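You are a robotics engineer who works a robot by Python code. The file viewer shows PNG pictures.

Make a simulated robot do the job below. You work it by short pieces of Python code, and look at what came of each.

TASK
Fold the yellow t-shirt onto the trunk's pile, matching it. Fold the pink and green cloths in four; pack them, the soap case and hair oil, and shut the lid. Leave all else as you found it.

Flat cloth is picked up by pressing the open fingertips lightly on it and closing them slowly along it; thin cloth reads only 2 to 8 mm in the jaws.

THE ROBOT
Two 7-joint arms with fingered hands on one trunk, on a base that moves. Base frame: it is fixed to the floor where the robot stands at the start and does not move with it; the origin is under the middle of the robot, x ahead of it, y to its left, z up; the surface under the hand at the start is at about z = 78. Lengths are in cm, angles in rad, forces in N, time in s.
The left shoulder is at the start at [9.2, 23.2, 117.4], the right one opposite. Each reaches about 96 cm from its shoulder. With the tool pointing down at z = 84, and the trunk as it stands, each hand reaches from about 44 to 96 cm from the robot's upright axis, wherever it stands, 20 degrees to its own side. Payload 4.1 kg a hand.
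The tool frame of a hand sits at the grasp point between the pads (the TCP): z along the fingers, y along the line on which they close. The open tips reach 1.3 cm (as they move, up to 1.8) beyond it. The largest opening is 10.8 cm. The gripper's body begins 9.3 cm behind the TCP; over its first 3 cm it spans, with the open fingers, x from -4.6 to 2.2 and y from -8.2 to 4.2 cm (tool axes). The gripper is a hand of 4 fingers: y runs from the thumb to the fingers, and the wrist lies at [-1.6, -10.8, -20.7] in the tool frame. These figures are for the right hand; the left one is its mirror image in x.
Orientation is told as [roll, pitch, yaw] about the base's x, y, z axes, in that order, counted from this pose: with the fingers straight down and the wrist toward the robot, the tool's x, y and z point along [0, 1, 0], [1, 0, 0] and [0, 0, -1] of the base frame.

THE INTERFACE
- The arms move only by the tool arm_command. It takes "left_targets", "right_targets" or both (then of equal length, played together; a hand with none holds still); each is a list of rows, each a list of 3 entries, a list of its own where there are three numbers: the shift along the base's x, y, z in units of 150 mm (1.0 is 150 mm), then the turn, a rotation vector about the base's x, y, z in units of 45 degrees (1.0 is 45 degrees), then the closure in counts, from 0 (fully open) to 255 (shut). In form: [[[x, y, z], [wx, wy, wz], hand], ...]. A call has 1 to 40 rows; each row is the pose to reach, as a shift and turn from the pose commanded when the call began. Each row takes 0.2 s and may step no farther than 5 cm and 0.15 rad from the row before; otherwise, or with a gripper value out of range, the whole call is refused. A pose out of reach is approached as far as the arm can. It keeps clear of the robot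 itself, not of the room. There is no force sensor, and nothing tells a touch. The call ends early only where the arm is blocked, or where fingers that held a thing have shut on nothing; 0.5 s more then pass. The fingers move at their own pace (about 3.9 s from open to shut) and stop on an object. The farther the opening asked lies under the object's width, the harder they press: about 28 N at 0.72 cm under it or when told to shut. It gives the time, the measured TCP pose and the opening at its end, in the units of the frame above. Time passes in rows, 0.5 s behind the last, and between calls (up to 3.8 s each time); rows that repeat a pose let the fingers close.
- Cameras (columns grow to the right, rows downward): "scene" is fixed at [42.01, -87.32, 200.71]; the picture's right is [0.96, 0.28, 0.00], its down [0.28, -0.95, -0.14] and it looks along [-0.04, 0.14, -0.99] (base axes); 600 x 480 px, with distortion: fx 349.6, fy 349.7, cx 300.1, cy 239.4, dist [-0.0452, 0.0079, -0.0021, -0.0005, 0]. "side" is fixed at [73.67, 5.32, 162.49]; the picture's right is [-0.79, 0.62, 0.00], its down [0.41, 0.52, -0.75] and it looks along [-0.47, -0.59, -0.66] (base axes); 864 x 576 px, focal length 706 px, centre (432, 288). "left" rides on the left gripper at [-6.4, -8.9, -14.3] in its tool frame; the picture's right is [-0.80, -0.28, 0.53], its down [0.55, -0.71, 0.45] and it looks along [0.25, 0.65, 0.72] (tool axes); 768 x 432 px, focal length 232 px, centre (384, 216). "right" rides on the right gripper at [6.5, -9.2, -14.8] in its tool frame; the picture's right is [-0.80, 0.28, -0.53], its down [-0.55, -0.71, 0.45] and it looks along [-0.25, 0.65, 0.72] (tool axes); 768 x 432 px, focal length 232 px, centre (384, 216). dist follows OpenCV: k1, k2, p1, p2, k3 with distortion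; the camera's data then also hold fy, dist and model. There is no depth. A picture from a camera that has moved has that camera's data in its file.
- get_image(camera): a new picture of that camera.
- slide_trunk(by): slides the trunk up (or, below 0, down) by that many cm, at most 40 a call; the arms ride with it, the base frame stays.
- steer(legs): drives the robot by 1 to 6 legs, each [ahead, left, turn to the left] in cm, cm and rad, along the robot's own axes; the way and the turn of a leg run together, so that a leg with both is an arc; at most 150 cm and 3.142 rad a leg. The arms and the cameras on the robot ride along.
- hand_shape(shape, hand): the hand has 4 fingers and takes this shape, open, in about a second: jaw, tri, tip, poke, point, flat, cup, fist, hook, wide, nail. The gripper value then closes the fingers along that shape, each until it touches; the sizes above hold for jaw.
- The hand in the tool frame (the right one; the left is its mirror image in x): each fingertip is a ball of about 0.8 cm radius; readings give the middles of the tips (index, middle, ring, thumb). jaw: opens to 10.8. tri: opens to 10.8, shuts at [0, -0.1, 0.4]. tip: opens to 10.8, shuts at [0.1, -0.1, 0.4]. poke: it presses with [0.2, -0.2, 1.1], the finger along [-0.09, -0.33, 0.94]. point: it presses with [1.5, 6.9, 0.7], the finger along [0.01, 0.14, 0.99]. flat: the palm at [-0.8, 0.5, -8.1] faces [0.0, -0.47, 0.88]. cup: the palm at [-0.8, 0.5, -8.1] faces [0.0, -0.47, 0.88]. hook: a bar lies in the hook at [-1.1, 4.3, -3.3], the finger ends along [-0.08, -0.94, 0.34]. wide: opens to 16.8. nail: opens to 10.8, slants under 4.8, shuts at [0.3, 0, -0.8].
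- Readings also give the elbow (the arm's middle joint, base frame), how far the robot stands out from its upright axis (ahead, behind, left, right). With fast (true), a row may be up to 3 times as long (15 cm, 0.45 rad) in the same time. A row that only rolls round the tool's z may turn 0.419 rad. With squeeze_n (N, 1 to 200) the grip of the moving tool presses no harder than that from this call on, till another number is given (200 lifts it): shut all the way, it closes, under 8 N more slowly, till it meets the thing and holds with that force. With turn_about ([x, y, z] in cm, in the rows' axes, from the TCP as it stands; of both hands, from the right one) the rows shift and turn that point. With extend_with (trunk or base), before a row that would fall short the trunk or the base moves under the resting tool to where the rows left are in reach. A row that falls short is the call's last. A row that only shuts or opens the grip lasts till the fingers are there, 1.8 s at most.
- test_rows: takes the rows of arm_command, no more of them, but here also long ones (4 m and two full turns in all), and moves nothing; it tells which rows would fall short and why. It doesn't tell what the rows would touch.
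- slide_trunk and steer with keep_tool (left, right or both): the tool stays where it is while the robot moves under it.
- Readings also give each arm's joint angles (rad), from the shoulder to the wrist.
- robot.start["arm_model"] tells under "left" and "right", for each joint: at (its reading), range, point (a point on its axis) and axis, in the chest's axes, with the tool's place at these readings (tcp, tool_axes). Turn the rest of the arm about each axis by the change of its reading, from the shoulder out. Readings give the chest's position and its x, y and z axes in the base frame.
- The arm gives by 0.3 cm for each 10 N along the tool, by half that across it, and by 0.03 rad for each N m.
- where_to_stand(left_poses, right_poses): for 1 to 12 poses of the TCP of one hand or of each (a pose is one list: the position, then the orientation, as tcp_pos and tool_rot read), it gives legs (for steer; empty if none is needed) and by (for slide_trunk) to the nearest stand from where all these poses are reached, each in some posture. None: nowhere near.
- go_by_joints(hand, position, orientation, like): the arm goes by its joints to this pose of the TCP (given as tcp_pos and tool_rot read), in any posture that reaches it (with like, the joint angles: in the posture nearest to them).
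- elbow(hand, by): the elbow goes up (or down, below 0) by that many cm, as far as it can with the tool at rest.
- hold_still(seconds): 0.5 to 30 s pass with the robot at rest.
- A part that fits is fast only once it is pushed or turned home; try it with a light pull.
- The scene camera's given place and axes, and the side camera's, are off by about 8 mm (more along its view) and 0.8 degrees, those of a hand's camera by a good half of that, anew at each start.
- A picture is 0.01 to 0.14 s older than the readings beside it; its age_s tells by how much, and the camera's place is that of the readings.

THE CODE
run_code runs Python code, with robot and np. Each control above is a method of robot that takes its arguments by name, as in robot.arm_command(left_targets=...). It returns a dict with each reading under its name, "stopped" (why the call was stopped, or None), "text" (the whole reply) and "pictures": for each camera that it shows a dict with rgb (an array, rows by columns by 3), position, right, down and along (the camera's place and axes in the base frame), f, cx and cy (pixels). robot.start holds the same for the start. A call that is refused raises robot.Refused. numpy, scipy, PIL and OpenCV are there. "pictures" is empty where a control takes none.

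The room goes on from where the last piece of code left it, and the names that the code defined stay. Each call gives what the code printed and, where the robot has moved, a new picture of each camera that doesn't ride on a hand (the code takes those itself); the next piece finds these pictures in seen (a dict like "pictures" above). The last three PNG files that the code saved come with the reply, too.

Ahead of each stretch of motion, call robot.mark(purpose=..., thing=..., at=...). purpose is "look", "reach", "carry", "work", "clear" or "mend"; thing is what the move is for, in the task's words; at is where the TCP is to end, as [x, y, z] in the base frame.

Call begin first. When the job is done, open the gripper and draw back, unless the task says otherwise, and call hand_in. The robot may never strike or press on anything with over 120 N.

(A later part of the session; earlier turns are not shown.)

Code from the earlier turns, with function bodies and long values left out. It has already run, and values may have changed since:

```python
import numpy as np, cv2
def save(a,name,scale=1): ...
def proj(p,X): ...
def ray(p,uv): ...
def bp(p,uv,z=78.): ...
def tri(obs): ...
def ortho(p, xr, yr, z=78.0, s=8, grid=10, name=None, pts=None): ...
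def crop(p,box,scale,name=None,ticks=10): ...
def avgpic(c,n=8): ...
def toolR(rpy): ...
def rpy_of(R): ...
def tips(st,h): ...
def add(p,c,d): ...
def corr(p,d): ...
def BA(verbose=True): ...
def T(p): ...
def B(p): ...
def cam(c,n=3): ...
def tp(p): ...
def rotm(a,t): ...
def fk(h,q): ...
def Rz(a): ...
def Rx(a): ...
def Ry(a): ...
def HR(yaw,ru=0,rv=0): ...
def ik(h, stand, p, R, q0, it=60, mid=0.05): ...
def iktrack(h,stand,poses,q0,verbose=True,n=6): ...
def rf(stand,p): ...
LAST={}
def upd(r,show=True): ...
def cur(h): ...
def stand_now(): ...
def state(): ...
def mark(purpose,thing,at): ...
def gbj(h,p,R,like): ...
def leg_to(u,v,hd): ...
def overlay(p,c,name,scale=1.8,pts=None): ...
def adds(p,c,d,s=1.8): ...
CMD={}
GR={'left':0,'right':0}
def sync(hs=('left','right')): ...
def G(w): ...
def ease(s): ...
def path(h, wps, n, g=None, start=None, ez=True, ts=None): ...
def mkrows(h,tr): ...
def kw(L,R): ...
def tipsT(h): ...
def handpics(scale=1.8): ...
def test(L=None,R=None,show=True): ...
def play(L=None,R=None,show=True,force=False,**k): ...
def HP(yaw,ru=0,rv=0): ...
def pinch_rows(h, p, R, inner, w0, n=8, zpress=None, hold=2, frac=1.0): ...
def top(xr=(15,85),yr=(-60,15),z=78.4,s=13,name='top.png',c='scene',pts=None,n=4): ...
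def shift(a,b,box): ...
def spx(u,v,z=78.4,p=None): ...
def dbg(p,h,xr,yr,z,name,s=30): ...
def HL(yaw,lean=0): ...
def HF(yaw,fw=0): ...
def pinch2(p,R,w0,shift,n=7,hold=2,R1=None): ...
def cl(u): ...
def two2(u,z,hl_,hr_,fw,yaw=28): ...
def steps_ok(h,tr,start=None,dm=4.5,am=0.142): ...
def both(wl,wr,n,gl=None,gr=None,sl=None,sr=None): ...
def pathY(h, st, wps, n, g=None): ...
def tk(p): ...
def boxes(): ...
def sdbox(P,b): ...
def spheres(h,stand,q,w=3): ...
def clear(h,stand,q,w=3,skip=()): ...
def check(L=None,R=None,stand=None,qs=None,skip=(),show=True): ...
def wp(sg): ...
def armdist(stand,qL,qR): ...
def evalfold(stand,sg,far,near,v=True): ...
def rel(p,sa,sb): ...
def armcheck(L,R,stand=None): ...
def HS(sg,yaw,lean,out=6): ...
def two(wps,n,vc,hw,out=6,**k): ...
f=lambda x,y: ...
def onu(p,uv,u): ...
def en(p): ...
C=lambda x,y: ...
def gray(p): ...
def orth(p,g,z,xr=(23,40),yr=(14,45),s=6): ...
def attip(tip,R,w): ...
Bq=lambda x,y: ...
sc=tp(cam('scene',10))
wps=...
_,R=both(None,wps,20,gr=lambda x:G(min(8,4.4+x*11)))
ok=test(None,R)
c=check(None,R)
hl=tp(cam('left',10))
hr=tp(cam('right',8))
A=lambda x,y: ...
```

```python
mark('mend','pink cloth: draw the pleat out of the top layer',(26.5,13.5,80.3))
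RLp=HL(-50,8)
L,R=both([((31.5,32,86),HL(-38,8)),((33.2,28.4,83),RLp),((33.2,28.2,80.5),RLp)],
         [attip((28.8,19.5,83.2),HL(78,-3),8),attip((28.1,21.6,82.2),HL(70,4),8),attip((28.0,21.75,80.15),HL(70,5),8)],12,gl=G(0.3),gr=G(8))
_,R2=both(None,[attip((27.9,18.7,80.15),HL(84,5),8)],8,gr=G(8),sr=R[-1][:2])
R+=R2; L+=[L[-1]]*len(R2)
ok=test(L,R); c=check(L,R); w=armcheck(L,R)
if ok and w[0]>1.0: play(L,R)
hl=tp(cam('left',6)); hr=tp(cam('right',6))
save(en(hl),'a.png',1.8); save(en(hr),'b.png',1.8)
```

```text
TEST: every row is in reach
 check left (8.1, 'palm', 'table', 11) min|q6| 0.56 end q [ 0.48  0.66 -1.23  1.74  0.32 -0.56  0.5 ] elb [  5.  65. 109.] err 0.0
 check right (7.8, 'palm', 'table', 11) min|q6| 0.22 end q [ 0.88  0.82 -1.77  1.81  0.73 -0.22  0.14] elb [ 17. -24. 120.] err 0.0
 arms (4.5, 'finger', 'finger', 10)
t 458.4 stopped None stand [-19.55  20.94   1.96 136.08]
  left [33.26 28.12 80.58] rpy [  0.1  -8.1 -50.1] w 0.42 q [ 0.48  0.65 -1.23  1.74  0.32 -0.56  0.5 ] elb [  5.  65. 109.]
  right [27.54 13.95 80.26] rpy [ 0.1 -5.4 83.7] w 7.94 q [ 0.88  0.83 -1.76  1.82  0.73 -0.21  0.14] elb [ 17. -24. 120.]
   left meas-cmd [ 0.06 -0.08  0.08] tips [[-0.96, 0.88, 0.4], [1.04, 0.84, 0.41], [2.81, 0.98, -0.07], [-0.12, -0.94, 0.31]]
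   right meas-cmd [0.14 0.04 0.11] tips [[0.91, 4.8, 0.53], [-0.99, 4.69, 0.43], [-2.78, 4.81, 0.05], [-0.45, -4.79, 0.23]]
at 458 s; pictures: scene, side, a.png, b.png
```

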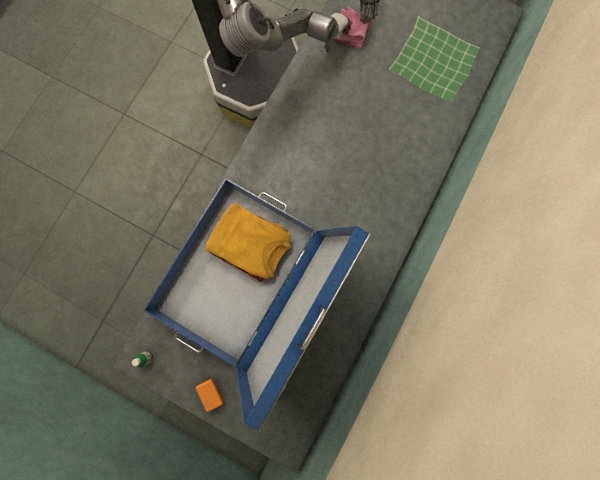

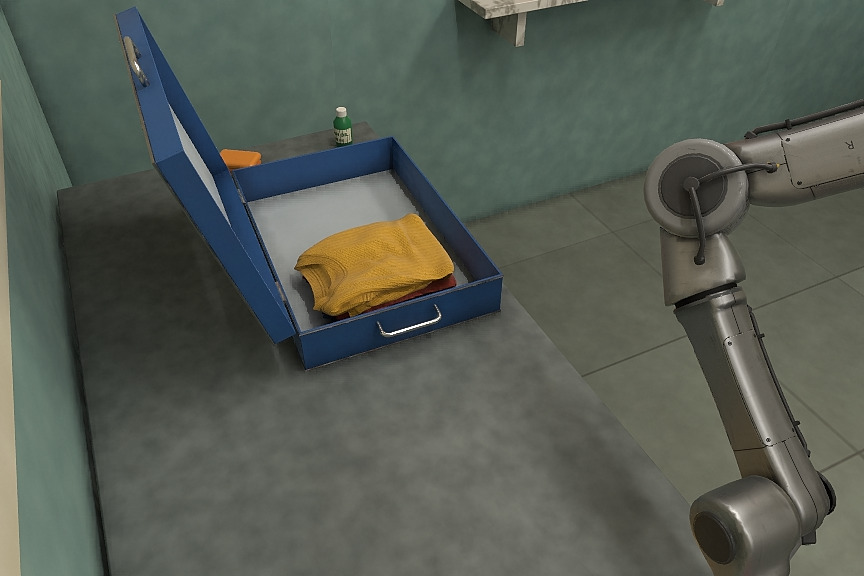

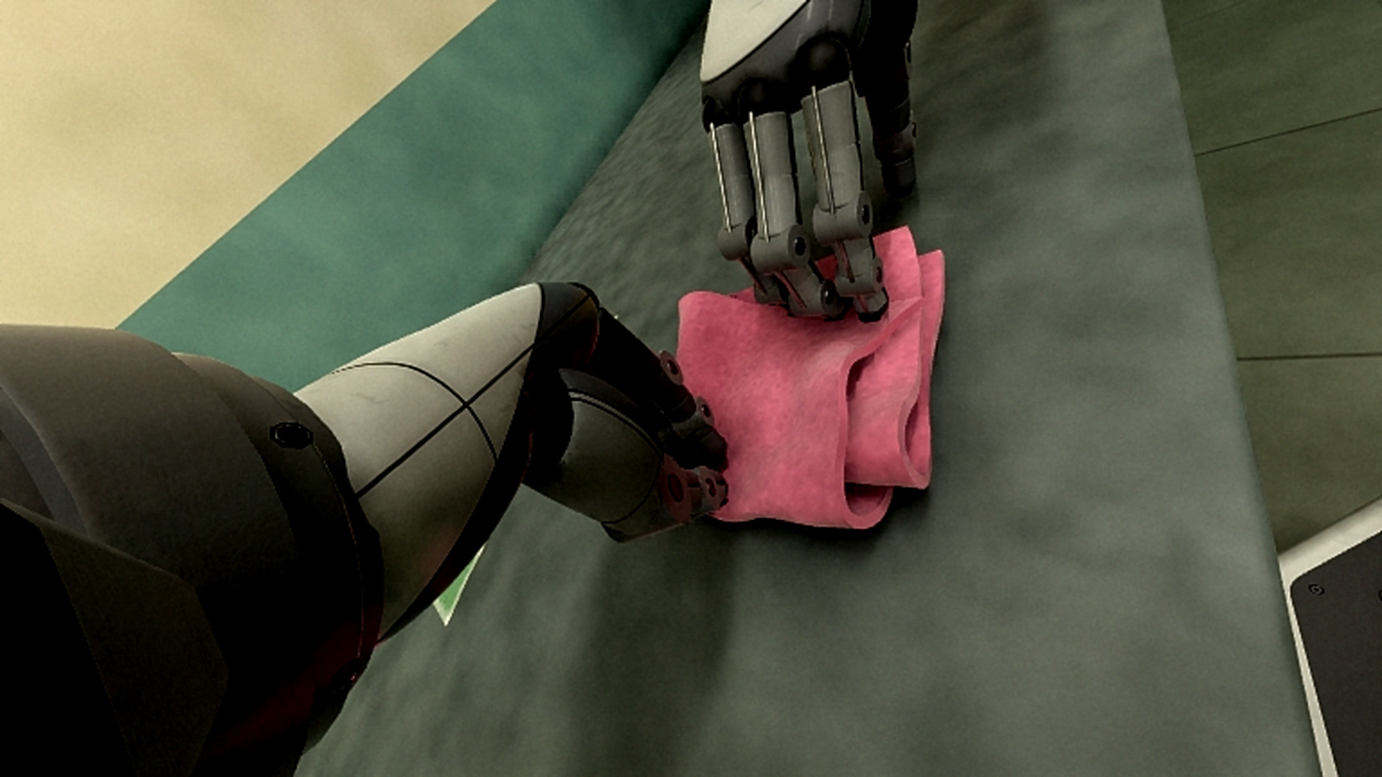

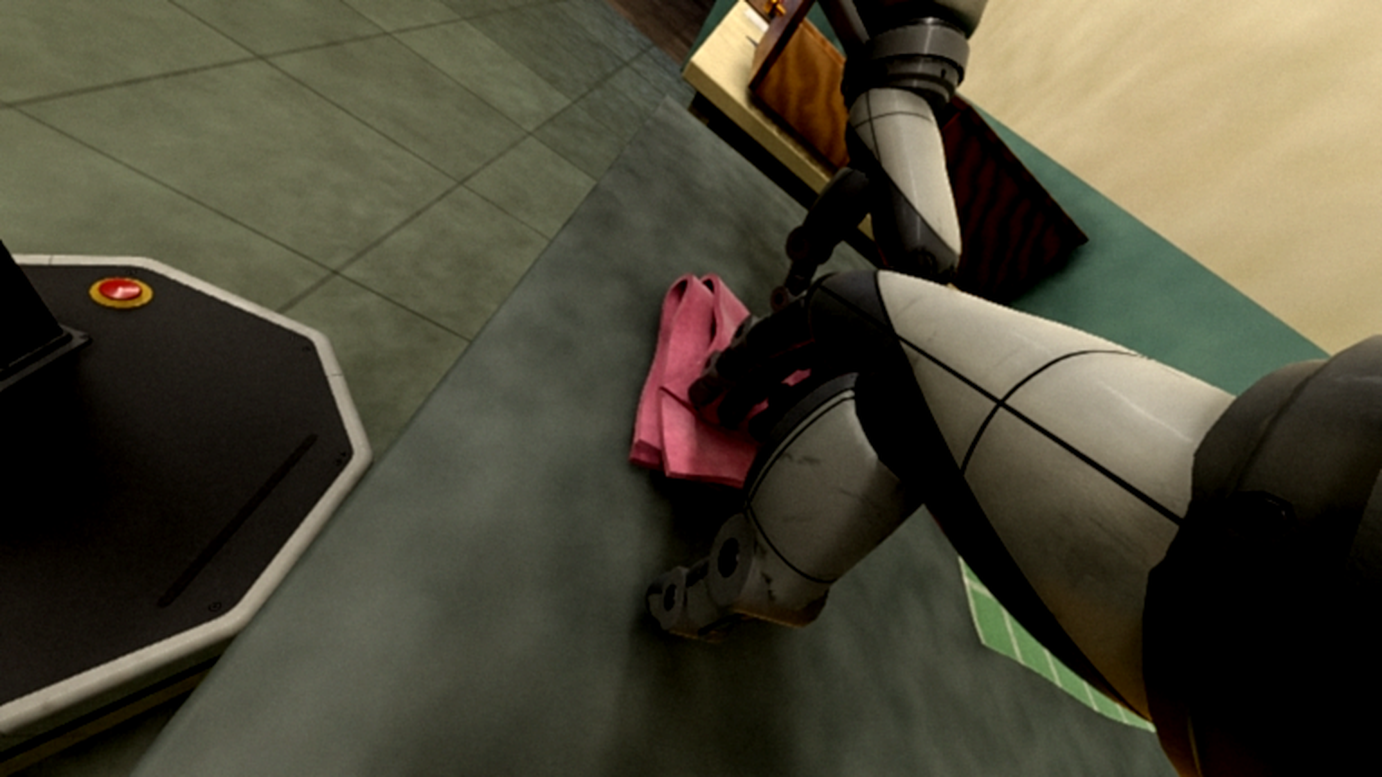

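```python
crop(en(hl),(365,110,535,305),5.4,'a.png',20); crop(en(hr),(335,140,455,280),7,'b.png',20)
for n,a,b in [('outer corner',(921,297),(662,385)),('inner corner',(908,227),(666,472)),('NR top',(943,251),(633,437)),('outer crease',(852,520),(712,277)),('inner crease',(918,480),(688,277))]:
    print(n,tri([(hl,f(*a)),(hr,f(*b))]))
```

```text
outer corner (array([25.35, 18.55, 79.8 ]), [0.08085881247093316, 0.08085881247092216])
inner corner (array([26.45, 13.9 , 79.99]), [0.07358372805711044, 0.07358372805710432])
NR top (array([24.88, 15.32, 79.26]), [0.11574470007524532, 0.11574470007523681])
outer crease (array([26.31, 28.94, 80.49]), [0.15762403695652155, 0.15762403695652477])
inner crease (array([24.59, 27.21, 80.49]), [0.23925970249996906, 0.23925970249997355])
at 458 s; pictures: a.png, b.png
```

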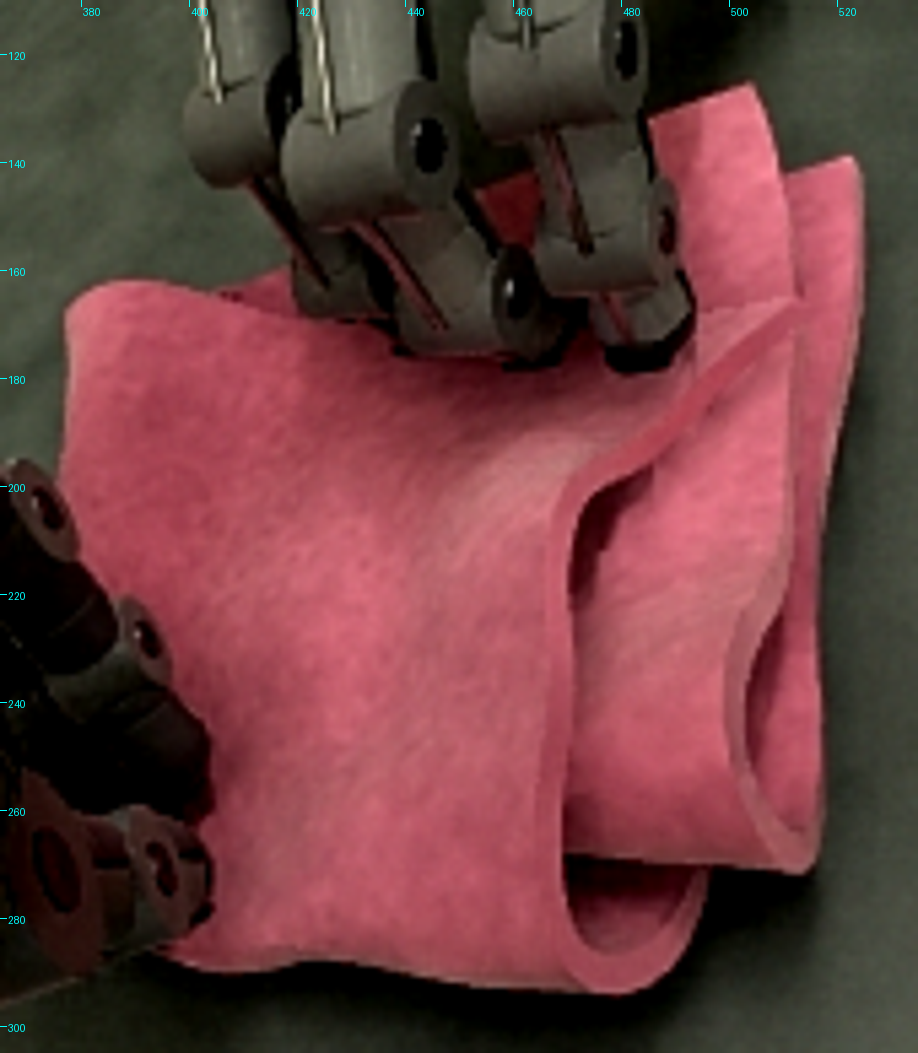

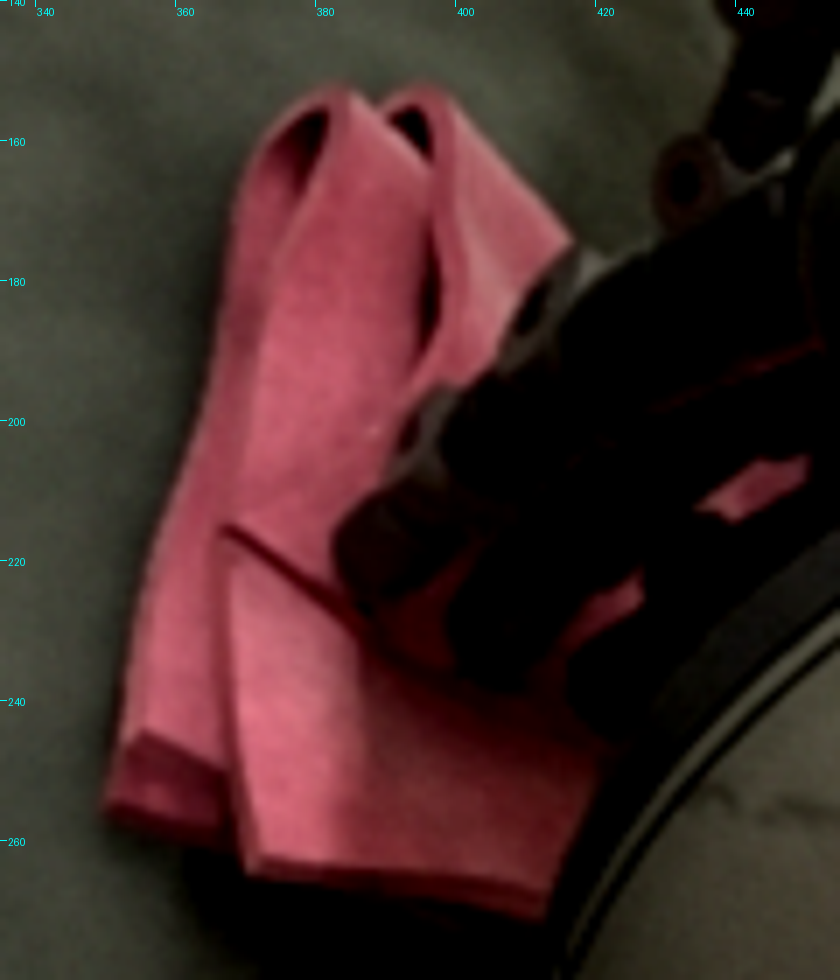

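```python
RLp=HL(-6,12)
L,_=both([((32,29,83.8),HL(-42,9)),((26,27.5,84.3),HL(-18,12)),((24.2,26,82.2),RLp),((24.35,25.7,79.45),RLp)],None,13,gl=G(0.3))
R=[(CMD['right'][0]+[0,0,.05],CMD['right'][1],G(8))]*len(L)
ok=test(L,R); c=check(L,R); w=armcheck(L,R)
if ok and w[0]>0.6: play(L,R)
print(tipsT('left'))
hl=tp(cam('left',6)); hr=tp(cam('right',6))
save(en(hl),'a.png',1.8); crop(en(hr),(315,110,475,280),6,'b.png',20)
```

```text
TEST: every row is in reach
 check left (6.8, 'palm', 'table', 12) min|q6| 0.59 end q [-0.07  0.26 -0.97  1.76 -0.63 -0.98  1.07] elb [-14.  52.  98.] err 0.0
 check right (7.9, 'palm', 'table', 0) min|q6| 0.22 end q [ 0.87  0.82 -1.76  1.82  0.74 -0.22  0.13] elb [ 17. -24. 120.] err 0.0
 arms (4.4, 'finger', 'finger', 12)
t 461.6 stopped None stand [-19.55  20.95   1.96 136.12]
  left [24.42 25.64 79.85] rpy [  0.3 -12.3  -6.3] w 0.53 q [-0.05  0.26 -0.98  1.76 -0.63 -0.99  1.08] elb [-14.  52.  98.]
  right [27.46 13.92 80.3 ] rpy [ 0.1 -5.3 83.7] w 7.88 q [ 0.88  0.83 -1.77  1.82  0.73 -0.21  0.14] elb [ 17. -24. 120.]
   left meas-cmd [ 0.07 -0.06  0.4 ] tips [[-0.89, 0.76, 0.4], [1.04, 0.84, 0.41], [2.81, 0.98, -0.07], [-0.09, -1.11, 0.25]]
   right meas-cmd [0.06 0.01 0.1 ] tips [[0.73, 4.76, 0.31], [-1.06, 4.81, 0.49], [-2.78, 4.81, 0.05], [-0.45, -4.79, 0.23]]
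[[25.15 24.67 79.62]
 [25.44 26.58 79.63]
 [25.66 28.33 80.14]
 [23.39 25.66 79.37]]
at 462 s; pictures: scene, side, a.png, b.png
```

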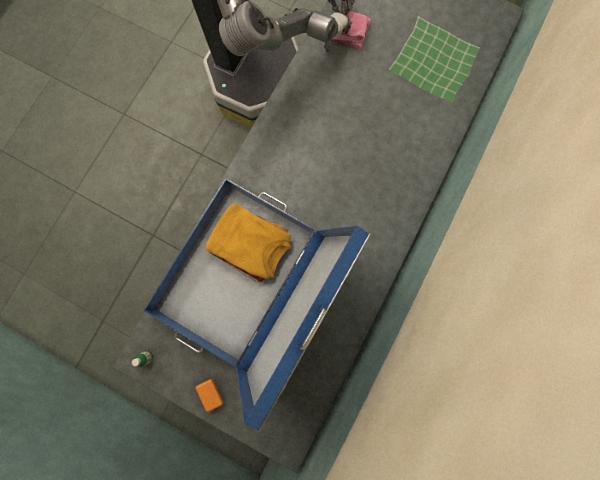

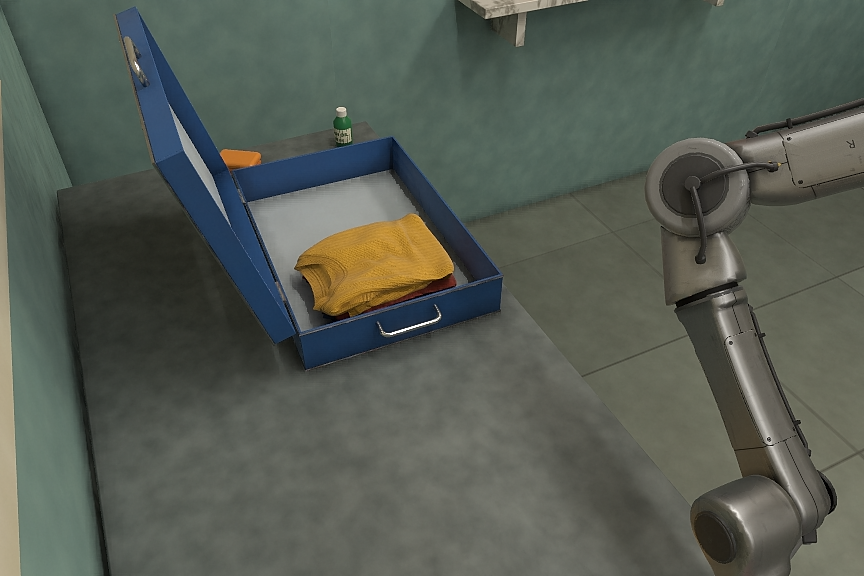

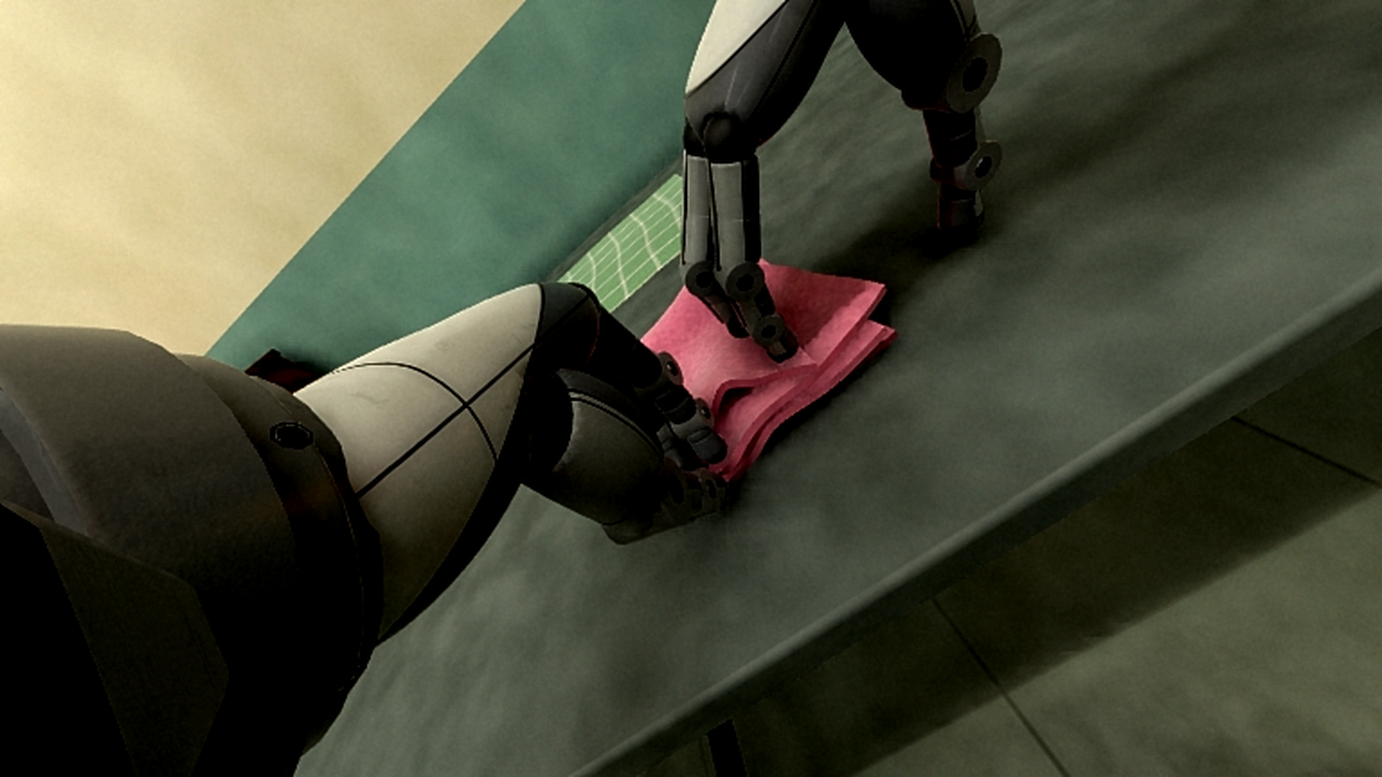

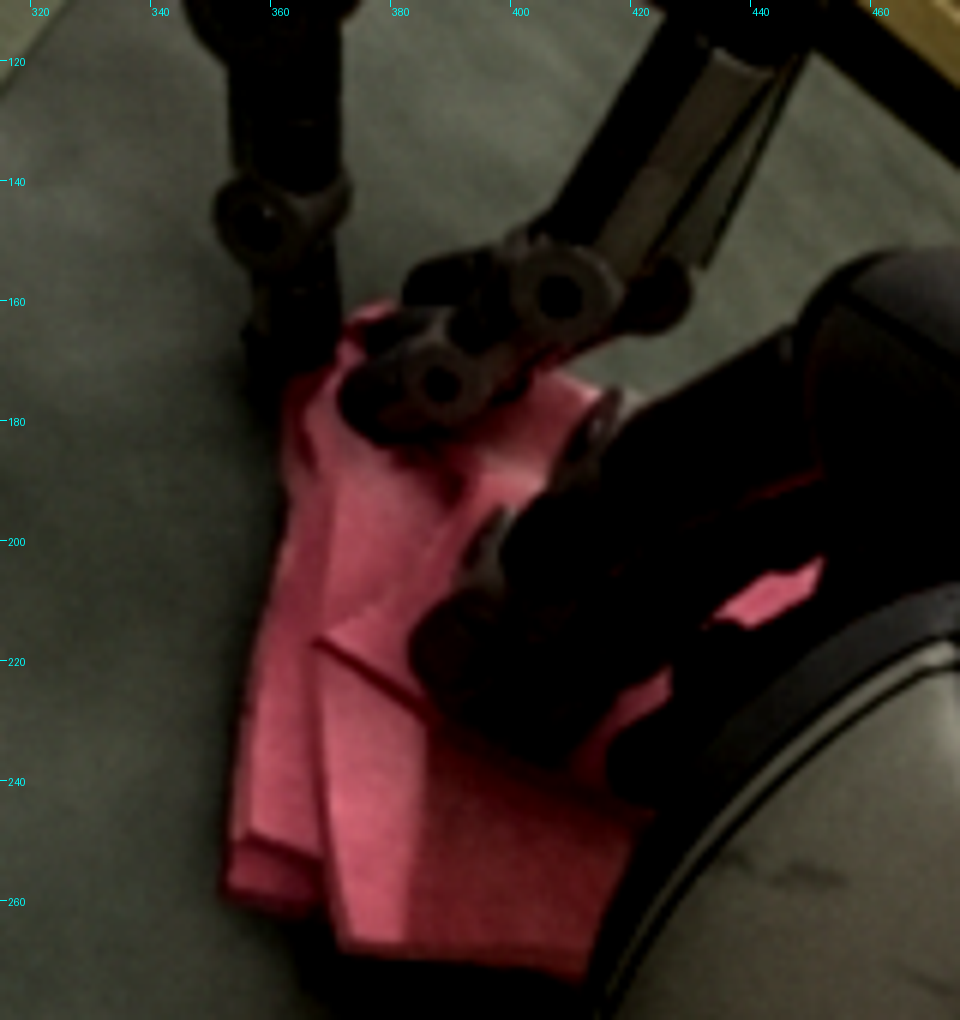

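```python
_,R=both(None,[attip((27.9,16.1,80.2),HL(90,4),8)],8,gr=G(8))
L=[CMD['left']+(GR['left'],)]*len(R)
play(L,R)
hl=tp(cam('left',6)); hr=tp(cam('right',6))
crop(en(hl),(350,120,530,280),6,'a.png',20); crop(en(hr),(315,110,475,280),6,'b.png',20)
```

```text
t 464.4 stopped None stand [-19.55  20.94   1.96 136.11]
  left [24.45 25.57 79.88] rpy [  0.2 -12.4  -6.3] w 0.04 q [-0.05  0.26 -0.98  1.76 -0.63 -0.99  1.08] elb [-14.  52.  98.]
  right [27.96 11.35 80.32] rpy [ 0.2 -4.1 90. ] w 7.81 q [ 1.08  0.82 -2.02  1.79  0.87 -0.04  0.06] elb [ 21. -22. 125.]
   left meas-cmd [ 0.1  -0.13  0.43] tips [[-0.79, 0.59, 0.43], [0.98, 0.59, 0.31], [2.84, 0.41, 0.12], [-0.07, -0.69, 0.25]]
   right meas-cmd [0.06 0.07 0.04] tips [[0.91, 4.78, 0.43], [-1.06, 4.81, 0.49], [-2.78, 4.81, 0.05], [-0.45, -4.79, 0.23]]
at 465 s; pictures: scene, side, a.png, b.png
```

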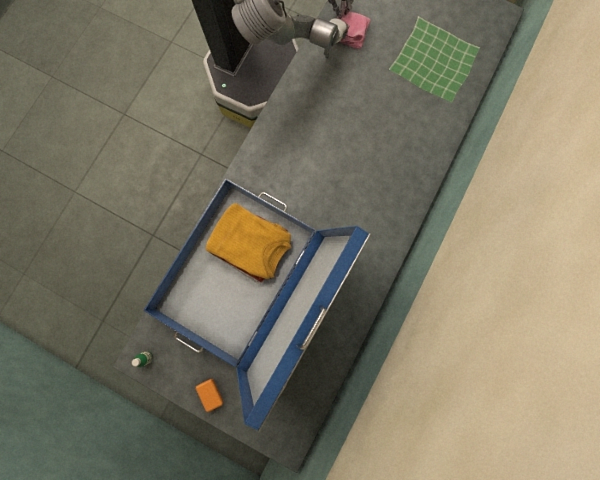

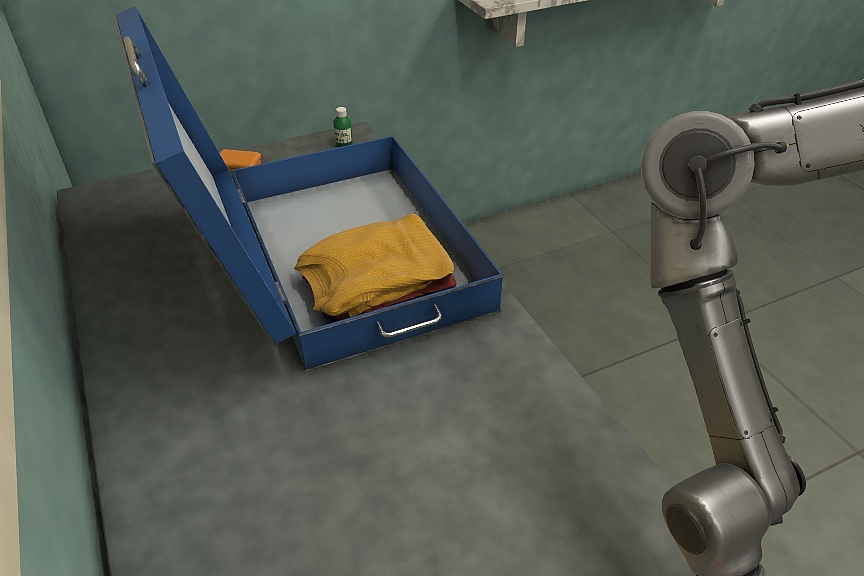

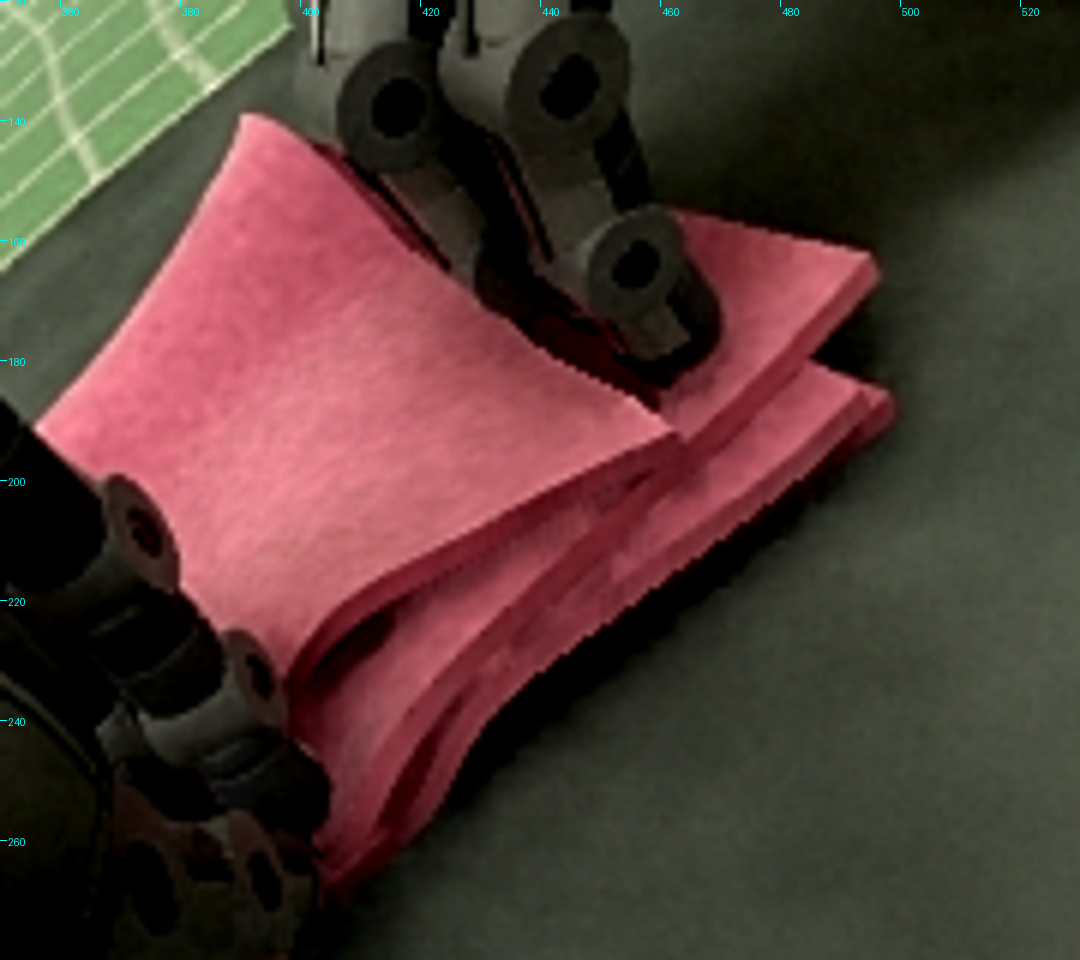

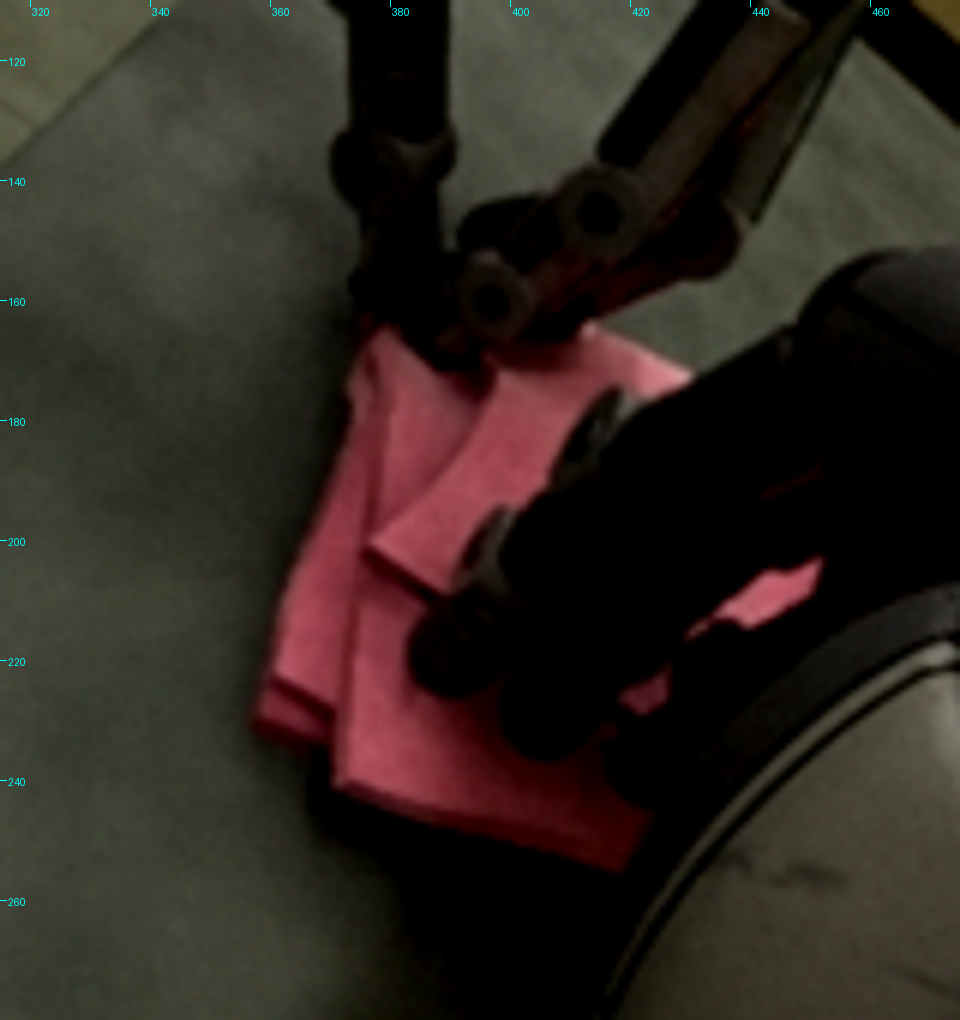

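```python
A=lambda x,y:(350+x/6,120+y/6); Bq=lambda x,y:(315+x/6,110+y/6)
for n,a,b in [('outer corner',(676,432),(370,540)),('inner corner',(870,256),(340,775)),('2nd',(866,388),(275,678)),('bottom',(893,394),(258,712))]:
    print(n,tri([(hl,A(*a)),(hr,Bq(*b))]))
print([bp(hl,A(245,115),z).round(1) for z in(80.5,81.5,82.5)],[bp(hl,A(480,300),z).round(1) for z in(79.8,80.5,81)])
sc=tp(cam('scene',10)); crop(en(sc),(320,0,390,55),14,'c.png',10)
```

```text
outer corner (array([25.34, 17.41, 80.17]), [0.021453491419587967, 0.021453491419588796])
inner corner (array([26.53, 13.73, 79.45]), [0.0773839748238516, 0.07738397482385044])
2nd (array([25.17, 15.06, 78.89]), [0.027797196109894975, 0.027797196109893323])
bottom (array([25.27, 14.74, 78.4 ]), [0.029053654068186295, 0.029053654068193883])
[array([42.7, 18.5, 80.5]), array([40.2, 18.6, 81.5]), array([37.7, 18.8, 82.5])] [array([31.4, 17.8, 79.8]), array([30.3, 17.9, 80.5]), array([29.6, 18. , 81. ])]
at 465 s; pictures: c.png
```

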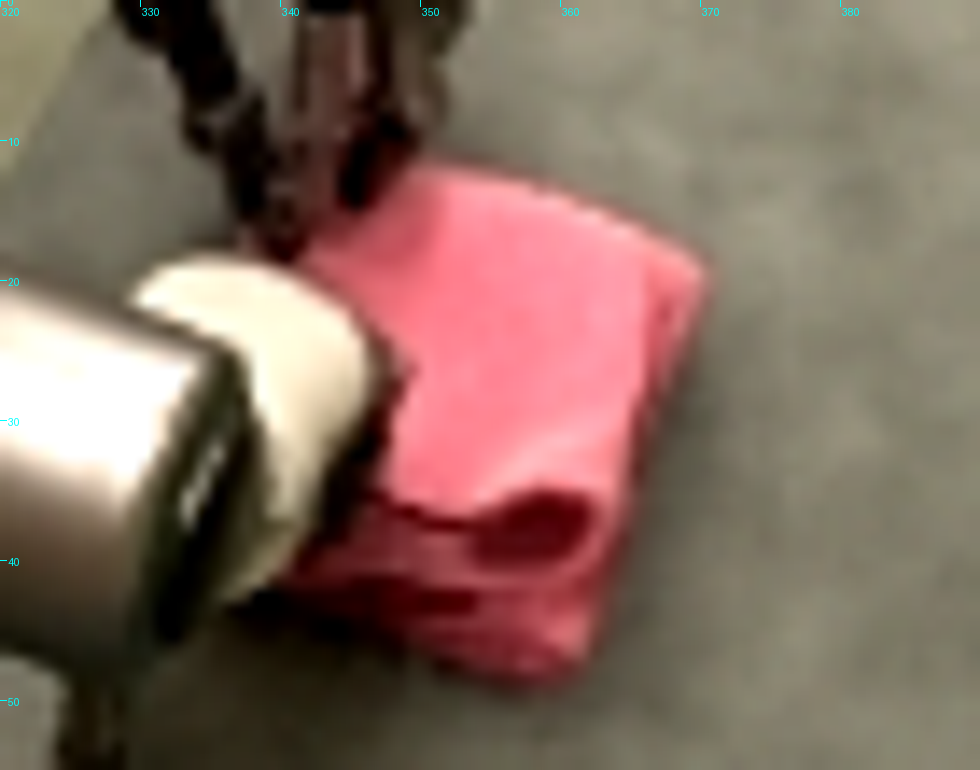

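```python
mark('work','pink cloth: press the folds flat',(34.6,22.6,80.4))
RR=HL(88,0)
_,R=both(None,[((29,13.5,84),HL(90,2)),((33.8,21.5,85.8),RR),((34.6,22.6,83.8),RR),((34.6,22.6,80.3),RR)],15,gr=G(5.5))
R+=[R[-1]]
L=[CMD['left']+(GR['left'],)]*len(R)
ok=test(L,R); c=check(L,R); w=armcheck(L,R)
if ok and w[0]>1: play(L,R)
hl=tp(cam('left',6)); hr=tp(cam('right',6))
crop(en(hl),(300,100,530,290),5,'a.png',20); save(en(hr),'b.png',1.8)
```

```text
TEST: every row is in reach
 check left (6.8, 'palm', 'table', 0) min|q6| 0.99 end q [-0.06  0.27 -0.98  1.75 -0.63 -0.99  1.09] elb [-14.  52.  98.] err 0.0
 check right (8.1, 'palm', 'table', 14) min|q6| 0.06 end q [ 1.22  0.5  -2.04  1.55  1.12 -0.11  0.1 ] elb [ 26. -10. 125.] err 0.0
 arms (3.4, 'finger', 'finger', 6)
t 468.0 stopped None stand [-19.55  20.94   1.96 136.12]
  left [24.44 25.58 79.89] rpy [  0.1 -12.4  -6.3] w 0.0 q [-0.05  0.26 -0.98  1.76 -0.63 -0.99  1.08] elb [-14.  52.  98.]
  right [34.7  22.74 80.53] rpy [-0.1 -0.2 88.2] w 5.48 q [ 1.24  0.51 -2.06  1.55  1.09 -0.09  0.14] elb [ 26. -10. 126.]
   left meas-cmd [ 0.09 -0.12  0.44] tips [[-0.79, 0.59, 0.43], [1.06, 0.59, 0.36], [2.71, 0.16, 0.09], [-0.12, -0.69, 0.31]]
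   right meas-cmd [0.1  0.14 0.23] tips [[0.87, 3.5, 0.4], [-0.96, 3.41, 0.43], [-2.75, 3.51, 0.03], [-0.24, -3.62, 0.29]]
at 468 s; pictures: scene, side, a.png, b.png
```

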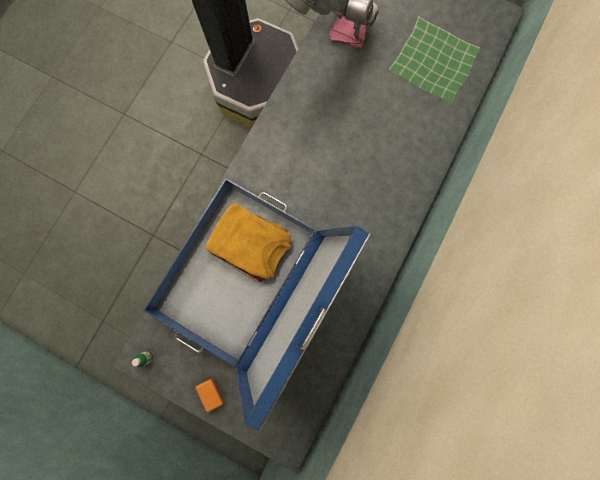

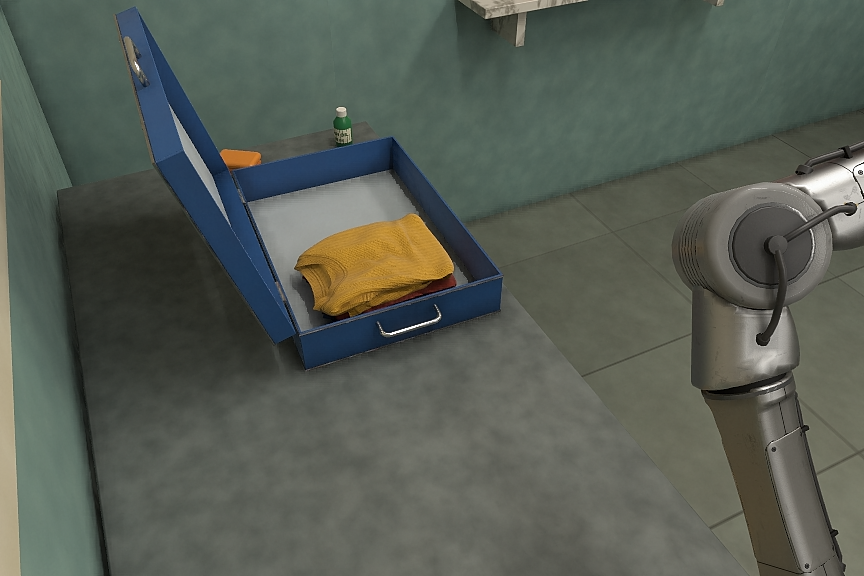

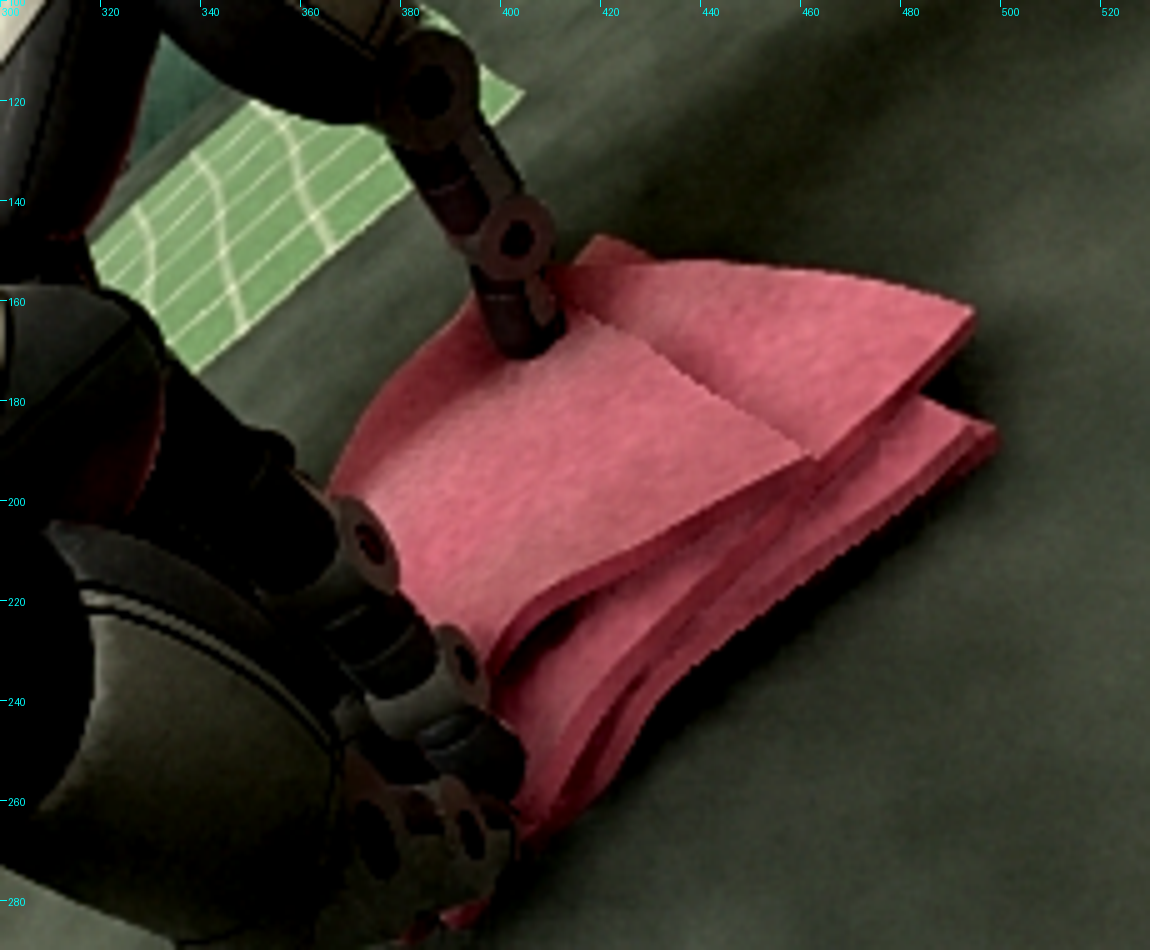

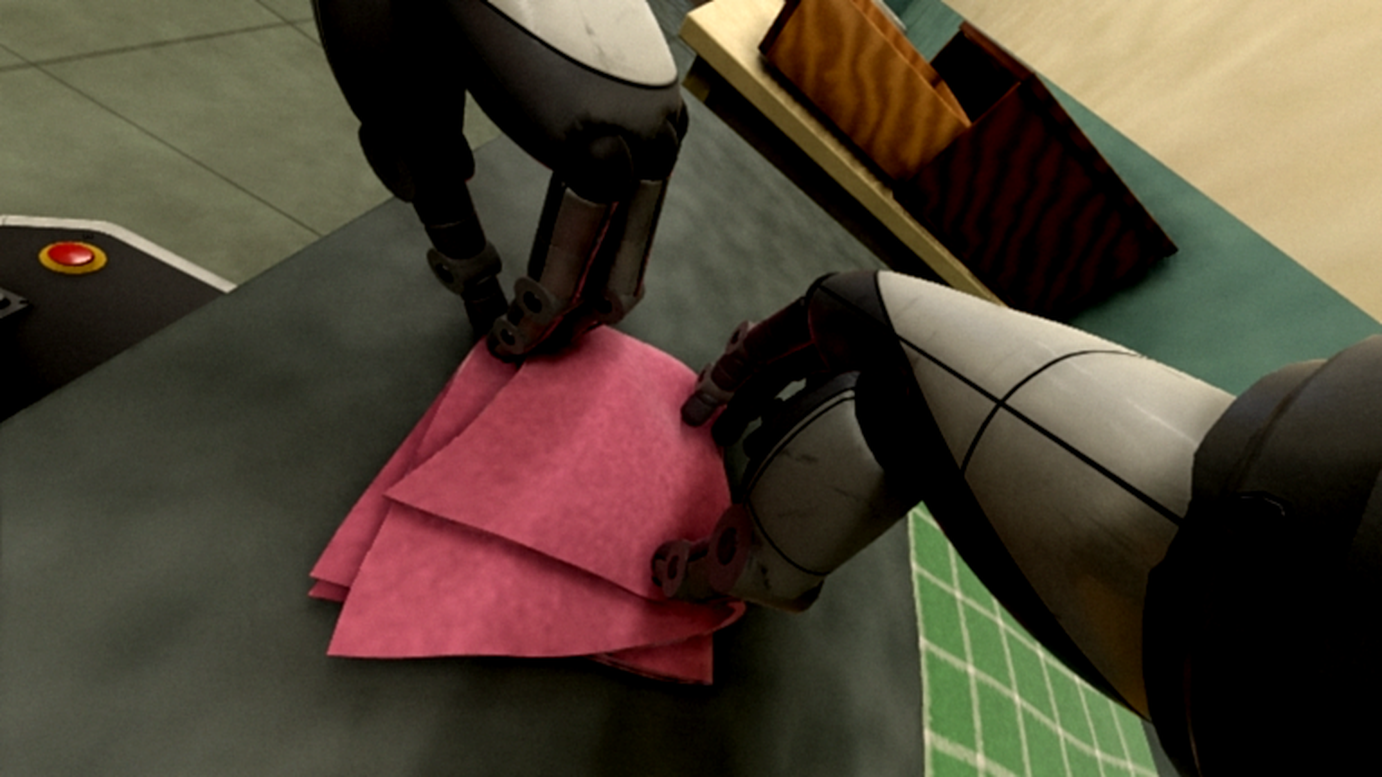

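```python
ql=np.array(LAST['left_joint angles']); qr=np.array(LAST['right_joint angles'])
for st in [(-0.5,23,2,136),(-1,23,2,130)]:
    print('==',st)
    for h,sg,q,v in(('left',1,ql,38),('right',-1,qr,15.7)):
        P=[((st[0]+55,v,89),HS(sg,10,5,0)),((75.8,v,79.1),HS(sg,6,0,0)),((67,v,84),HS(sg,6,15,0)),((58,v,81),HS(sg,6,40,0)),((52,v,81),HS(sg,6,-10,0))]
        o=iktrack(h,st,P,q)
        if h=='right':
            o=iktrack(h,st,[((56,22,88),HL(40,0)),((58.8,37,79.2),HL(88,0)),((58.8,28,85),HL(88,15)),((58.8,19,82),HL(88,50)),((58.8,12,82),HL(88,-10)),((31,26,80),HL(88,-9)),((34,20,104),HL(40,0))],o[-1][0])
        else:
            o=iktrack(h,st,[((56,40,88),HL(-40,0)),((58.8,26,79.2),HL(-88,5)),((55,36,104),HL(-20,5))],o[-1][0])
```

```text
== (-0.5, 23, 2, 136)
left [54.5 38.  89. ] err 0.00 margin 0.55 q [ 0.24  0.5  -0.79  1.96  0.02 -1.2   0.8 ] elbow [ 17.  63. 103.]
left [75.8 38.  79.1] err 0.00 margin 0.62 q [ 0.73  0.22 -0.82  0.84  0.31 -0.72  0.68] elbow [ 34.  50. 109.]
left [67. 38. 84.] err 0.00 margin 0.76 q [ 0.36  0.36 -0.75  1.45 -0.17 -0.8   0.91] elbow [ 22.  58. 103.]
left [58. 38. 81.] err 0.00 margin 0.10 q [-0.12 -0.31  0.13  1.34 -1.34  0.26  0.97] elbow [ 5. 36. 99.]
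left [52. 38. 81.] err 0.00 margin 0.73 q [ 0.28  0.45 -0.84  1.78  0.16 -1.28  0.83] elbow [ 18.  61. 103.]
left [56. 40. 88.] err 0.00 margin 0.61 q [ 0.43  0.73 -0.88  1.9   0.6  -0.94  0.31] elbow [ 23.  70. 110.]
left [58.8 26.  79.2] err 0.00 margin 0.85 q [ 0.8   0.45 -1.18  1.28  1.55 -0.75 -0.93] elbow [ 35.  58. 113.]
left [ 55.  36. 104.] err 0.00 margin 0.26 q [ 0.55  0.71 -0.85  2.26  0.37 -1.41  0.87] elbow [ 27.  69. 112.]
right [54.5 15.7 89. ] err 0.00 margin 0.56 q [ 0.43  0.58 -1.1   1.95 -0.03 -1.27  1.2 ] elbow [ 26. -18. 107.]
right [75.8 15.7 79.1] err 0.00 margin 0.66 q [ 0.8   0.26 -1.1   0.87  0.32 -0.73  1.03] elbow [ 37.  -3. 111.]
right [67.  15.7 84. ] err 0.00 margin 0.83 q [ 0.5   0.43 -1.04  1.44 -0.23 -0.91  1.31] elbow [ 29. -12. 106.]
right [58.  15.7 81. ] err 0.00 margin 0.80 q [ 0.19  0.4  -1.    1.34 -1.28 -0.79  1.97] elbow [ 17. -13. 101.]
right [52.  15.7 81. ] err 0.00 margin 0.67 q [ 0.34  0.41 -0.97  1.76  0.11 -1.33  1.03] elbow [ 23. -12. 103.]
right [56. 22. 88.] err 0.00 margin 0.68 q [ 0.55  0.51 -1.07  1.83  0.36 -1.05  0.63] elbow [ 30. -15. 108.]
right [58.8 37.  79.2] err 0.01 margin 0.57 q [ 0.97  0.17 -1.39  1.07  1.42 -0.64 -0.59] elbow [ 41.   2. 115.]
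right [58.8 28.  85. ] err 0.00 margin 0.91 q [ 0.83  0.51 -1.19  1.43  1.63 -0.6  -0.85] elbow [ 38. -12. 115.]
right [58.8 19.  82. ] err 0.00 margin 0.64 q [ 0.59  0.33 -0.48  0.73  2.23 -1.3  -1.94] elbow [ 33.  -9. 107.]
right [58.8 12.  82. ] err 0.00 margin 0.99 q [ 0.8   0.66 -1.21  1.52  1.3  -0.9  -0.62] elbow [ 37. -17. 116.]
right [31. 26. 80.] err 0.00 margin 0.48 q [ 0.42  0.49 -1.42  2.04  0.45 -1.09  0.06] elbow [ 25. -15. 105.]
right [ 34.  20. 104.] err 5.02 margin 0.02 q [ 0.08  0.15 -0.9   2.49 -0.03 -1.93  0.29] elbow [13. -4. 98.]
== (-1, 23, 2, 130)
left [54. 38. 89.] err 0.00 margin 0.41 q [ 0.28  0.49 -0.73  2.1   0.08 -1.37  0.75] elbow [18. 63. 97.]
left [75.8 38.  79.1] err 0.00 margin 0.67 q [ 0.72  0.27 -0.74  1.05  0.31 -0.9   0.65] elbow [ 34.  53. 104.]
left [67. 38. 84.] err 0.00 margin 0.79 q [ 0.4   0.38 -0.72  1.61 -0.08 -0.95  0.83] elbow [23. 59. 98.]
left [58. 38. 81.] err 0.01 margin 0.52 q [-0.09  0.12 -0.39  1.55 -1.11 -0.24  1.23] elbow [ 5. 50. 92.]
left [52. 38. 81.] err 0.00 margin 0.56 q [ 0.31  0.45 -0.77  1.92  0.21 -1.45  0.8 ] elbow [19. 61. 97.]
left [56. 40. 88.] err 0.00 margin 0.50 q [ 0.44  0.72 -0.75  2.01  0.67 -1.12  0.28] elbow [ 23.  70. 104.]
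left [58.8 26.  79.2] err 0.00 margin 0.89 q [ 0.77  0.49 -1.02  1.44  1.41 -0.91 -0.8 ] elbow [ 34.  60. 107.]
left [ 55.  36. 104.] err 0.00 margin 0.20 q [ 0.63  0.69 -0.74  2.32  0.49 -1.56  0.85] elbow [ 29.  68. 107.]
right [54.  15.7 89. ] err 0.00 margin 0.41 q [ 0.55  0.65 -1.13  2.1   0.07 -1.4   1.26] elbow [ 29. -19. 104.]
right [75.8 15.7 79.1] err 0.00 margin 0.77 q [ 0.84  0.37 -1.12  1.09  0.39 -0.88  1.05] elbow [ 38.  -7. 107.]
right [67.  15.7 84. ] err 0.00 margin 0.90 q [ 0.59  0.52 -1.09  1.61 -0.11 -1.05  1.31] elbow [ 31. -14. 103.]
right [58.  15.7 81. ] err 0.00 margin 0.89 q [ 0.25  0.49 -1.08  1.56 -1.05 -0.91  1.8 ] elbow [ 19. -16.  97.]
right [52.  15.7 81. ] err 0.00 margin 0.54 q [ 0.44  0.49 -1.01  1.91  0.22 -1.46  1.11] elbow [ 26. -15. 100.]
right [56. 22. 88.] err 0.00 margin 0.56 q [ 0.65  0.58 -1.07  1.95  0.45 -1.15  0.7 ] elbow [ 33. -16. 105.]
right [58.8 37.  79.2] err 0.00 margin 0.66 q [ 1.01  0.25 -1.35  1.26  1.34 -0.71 -0.43] elbow [ 42.  -1. 111.]
right [58.8 28.  85. ] err 0.00 margin 0.94 q [ 0.88  0.57 -1.17  1.57  1.57 -0.64 -0.69] elbow [ 39. -14. 111.]
right [58.8 19.  82. ] err 0.00 margin 0.62 q [ 0.53  0.45 -0.51  1.08  2.24 -1.16 -1.74] elbow [ 30. -13. 102.]
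right [58.8 12.  82. ] err 0.00 margin 0.86 q [ 0.87  0.74 -1.2   1.65  1.34 -0.96 -0.54] elbow [ 37. -19. 114.]
right [31. 26. 80.] err 0.00 margin 0.33 q [ 0.54  0.54 -1.43  2.19  0.51 -1.18  0.18] elbow [ 28. -15. 101.]
right [ 34.  20. 104.] err 9.53 margin 0.02 q [ 0.44  0.38 -0.99  2.49  0.27 -1.99  0.78] elbow [ 26. -11.  98.]
at 468 s; pictures: none, as the robot has not moved
```

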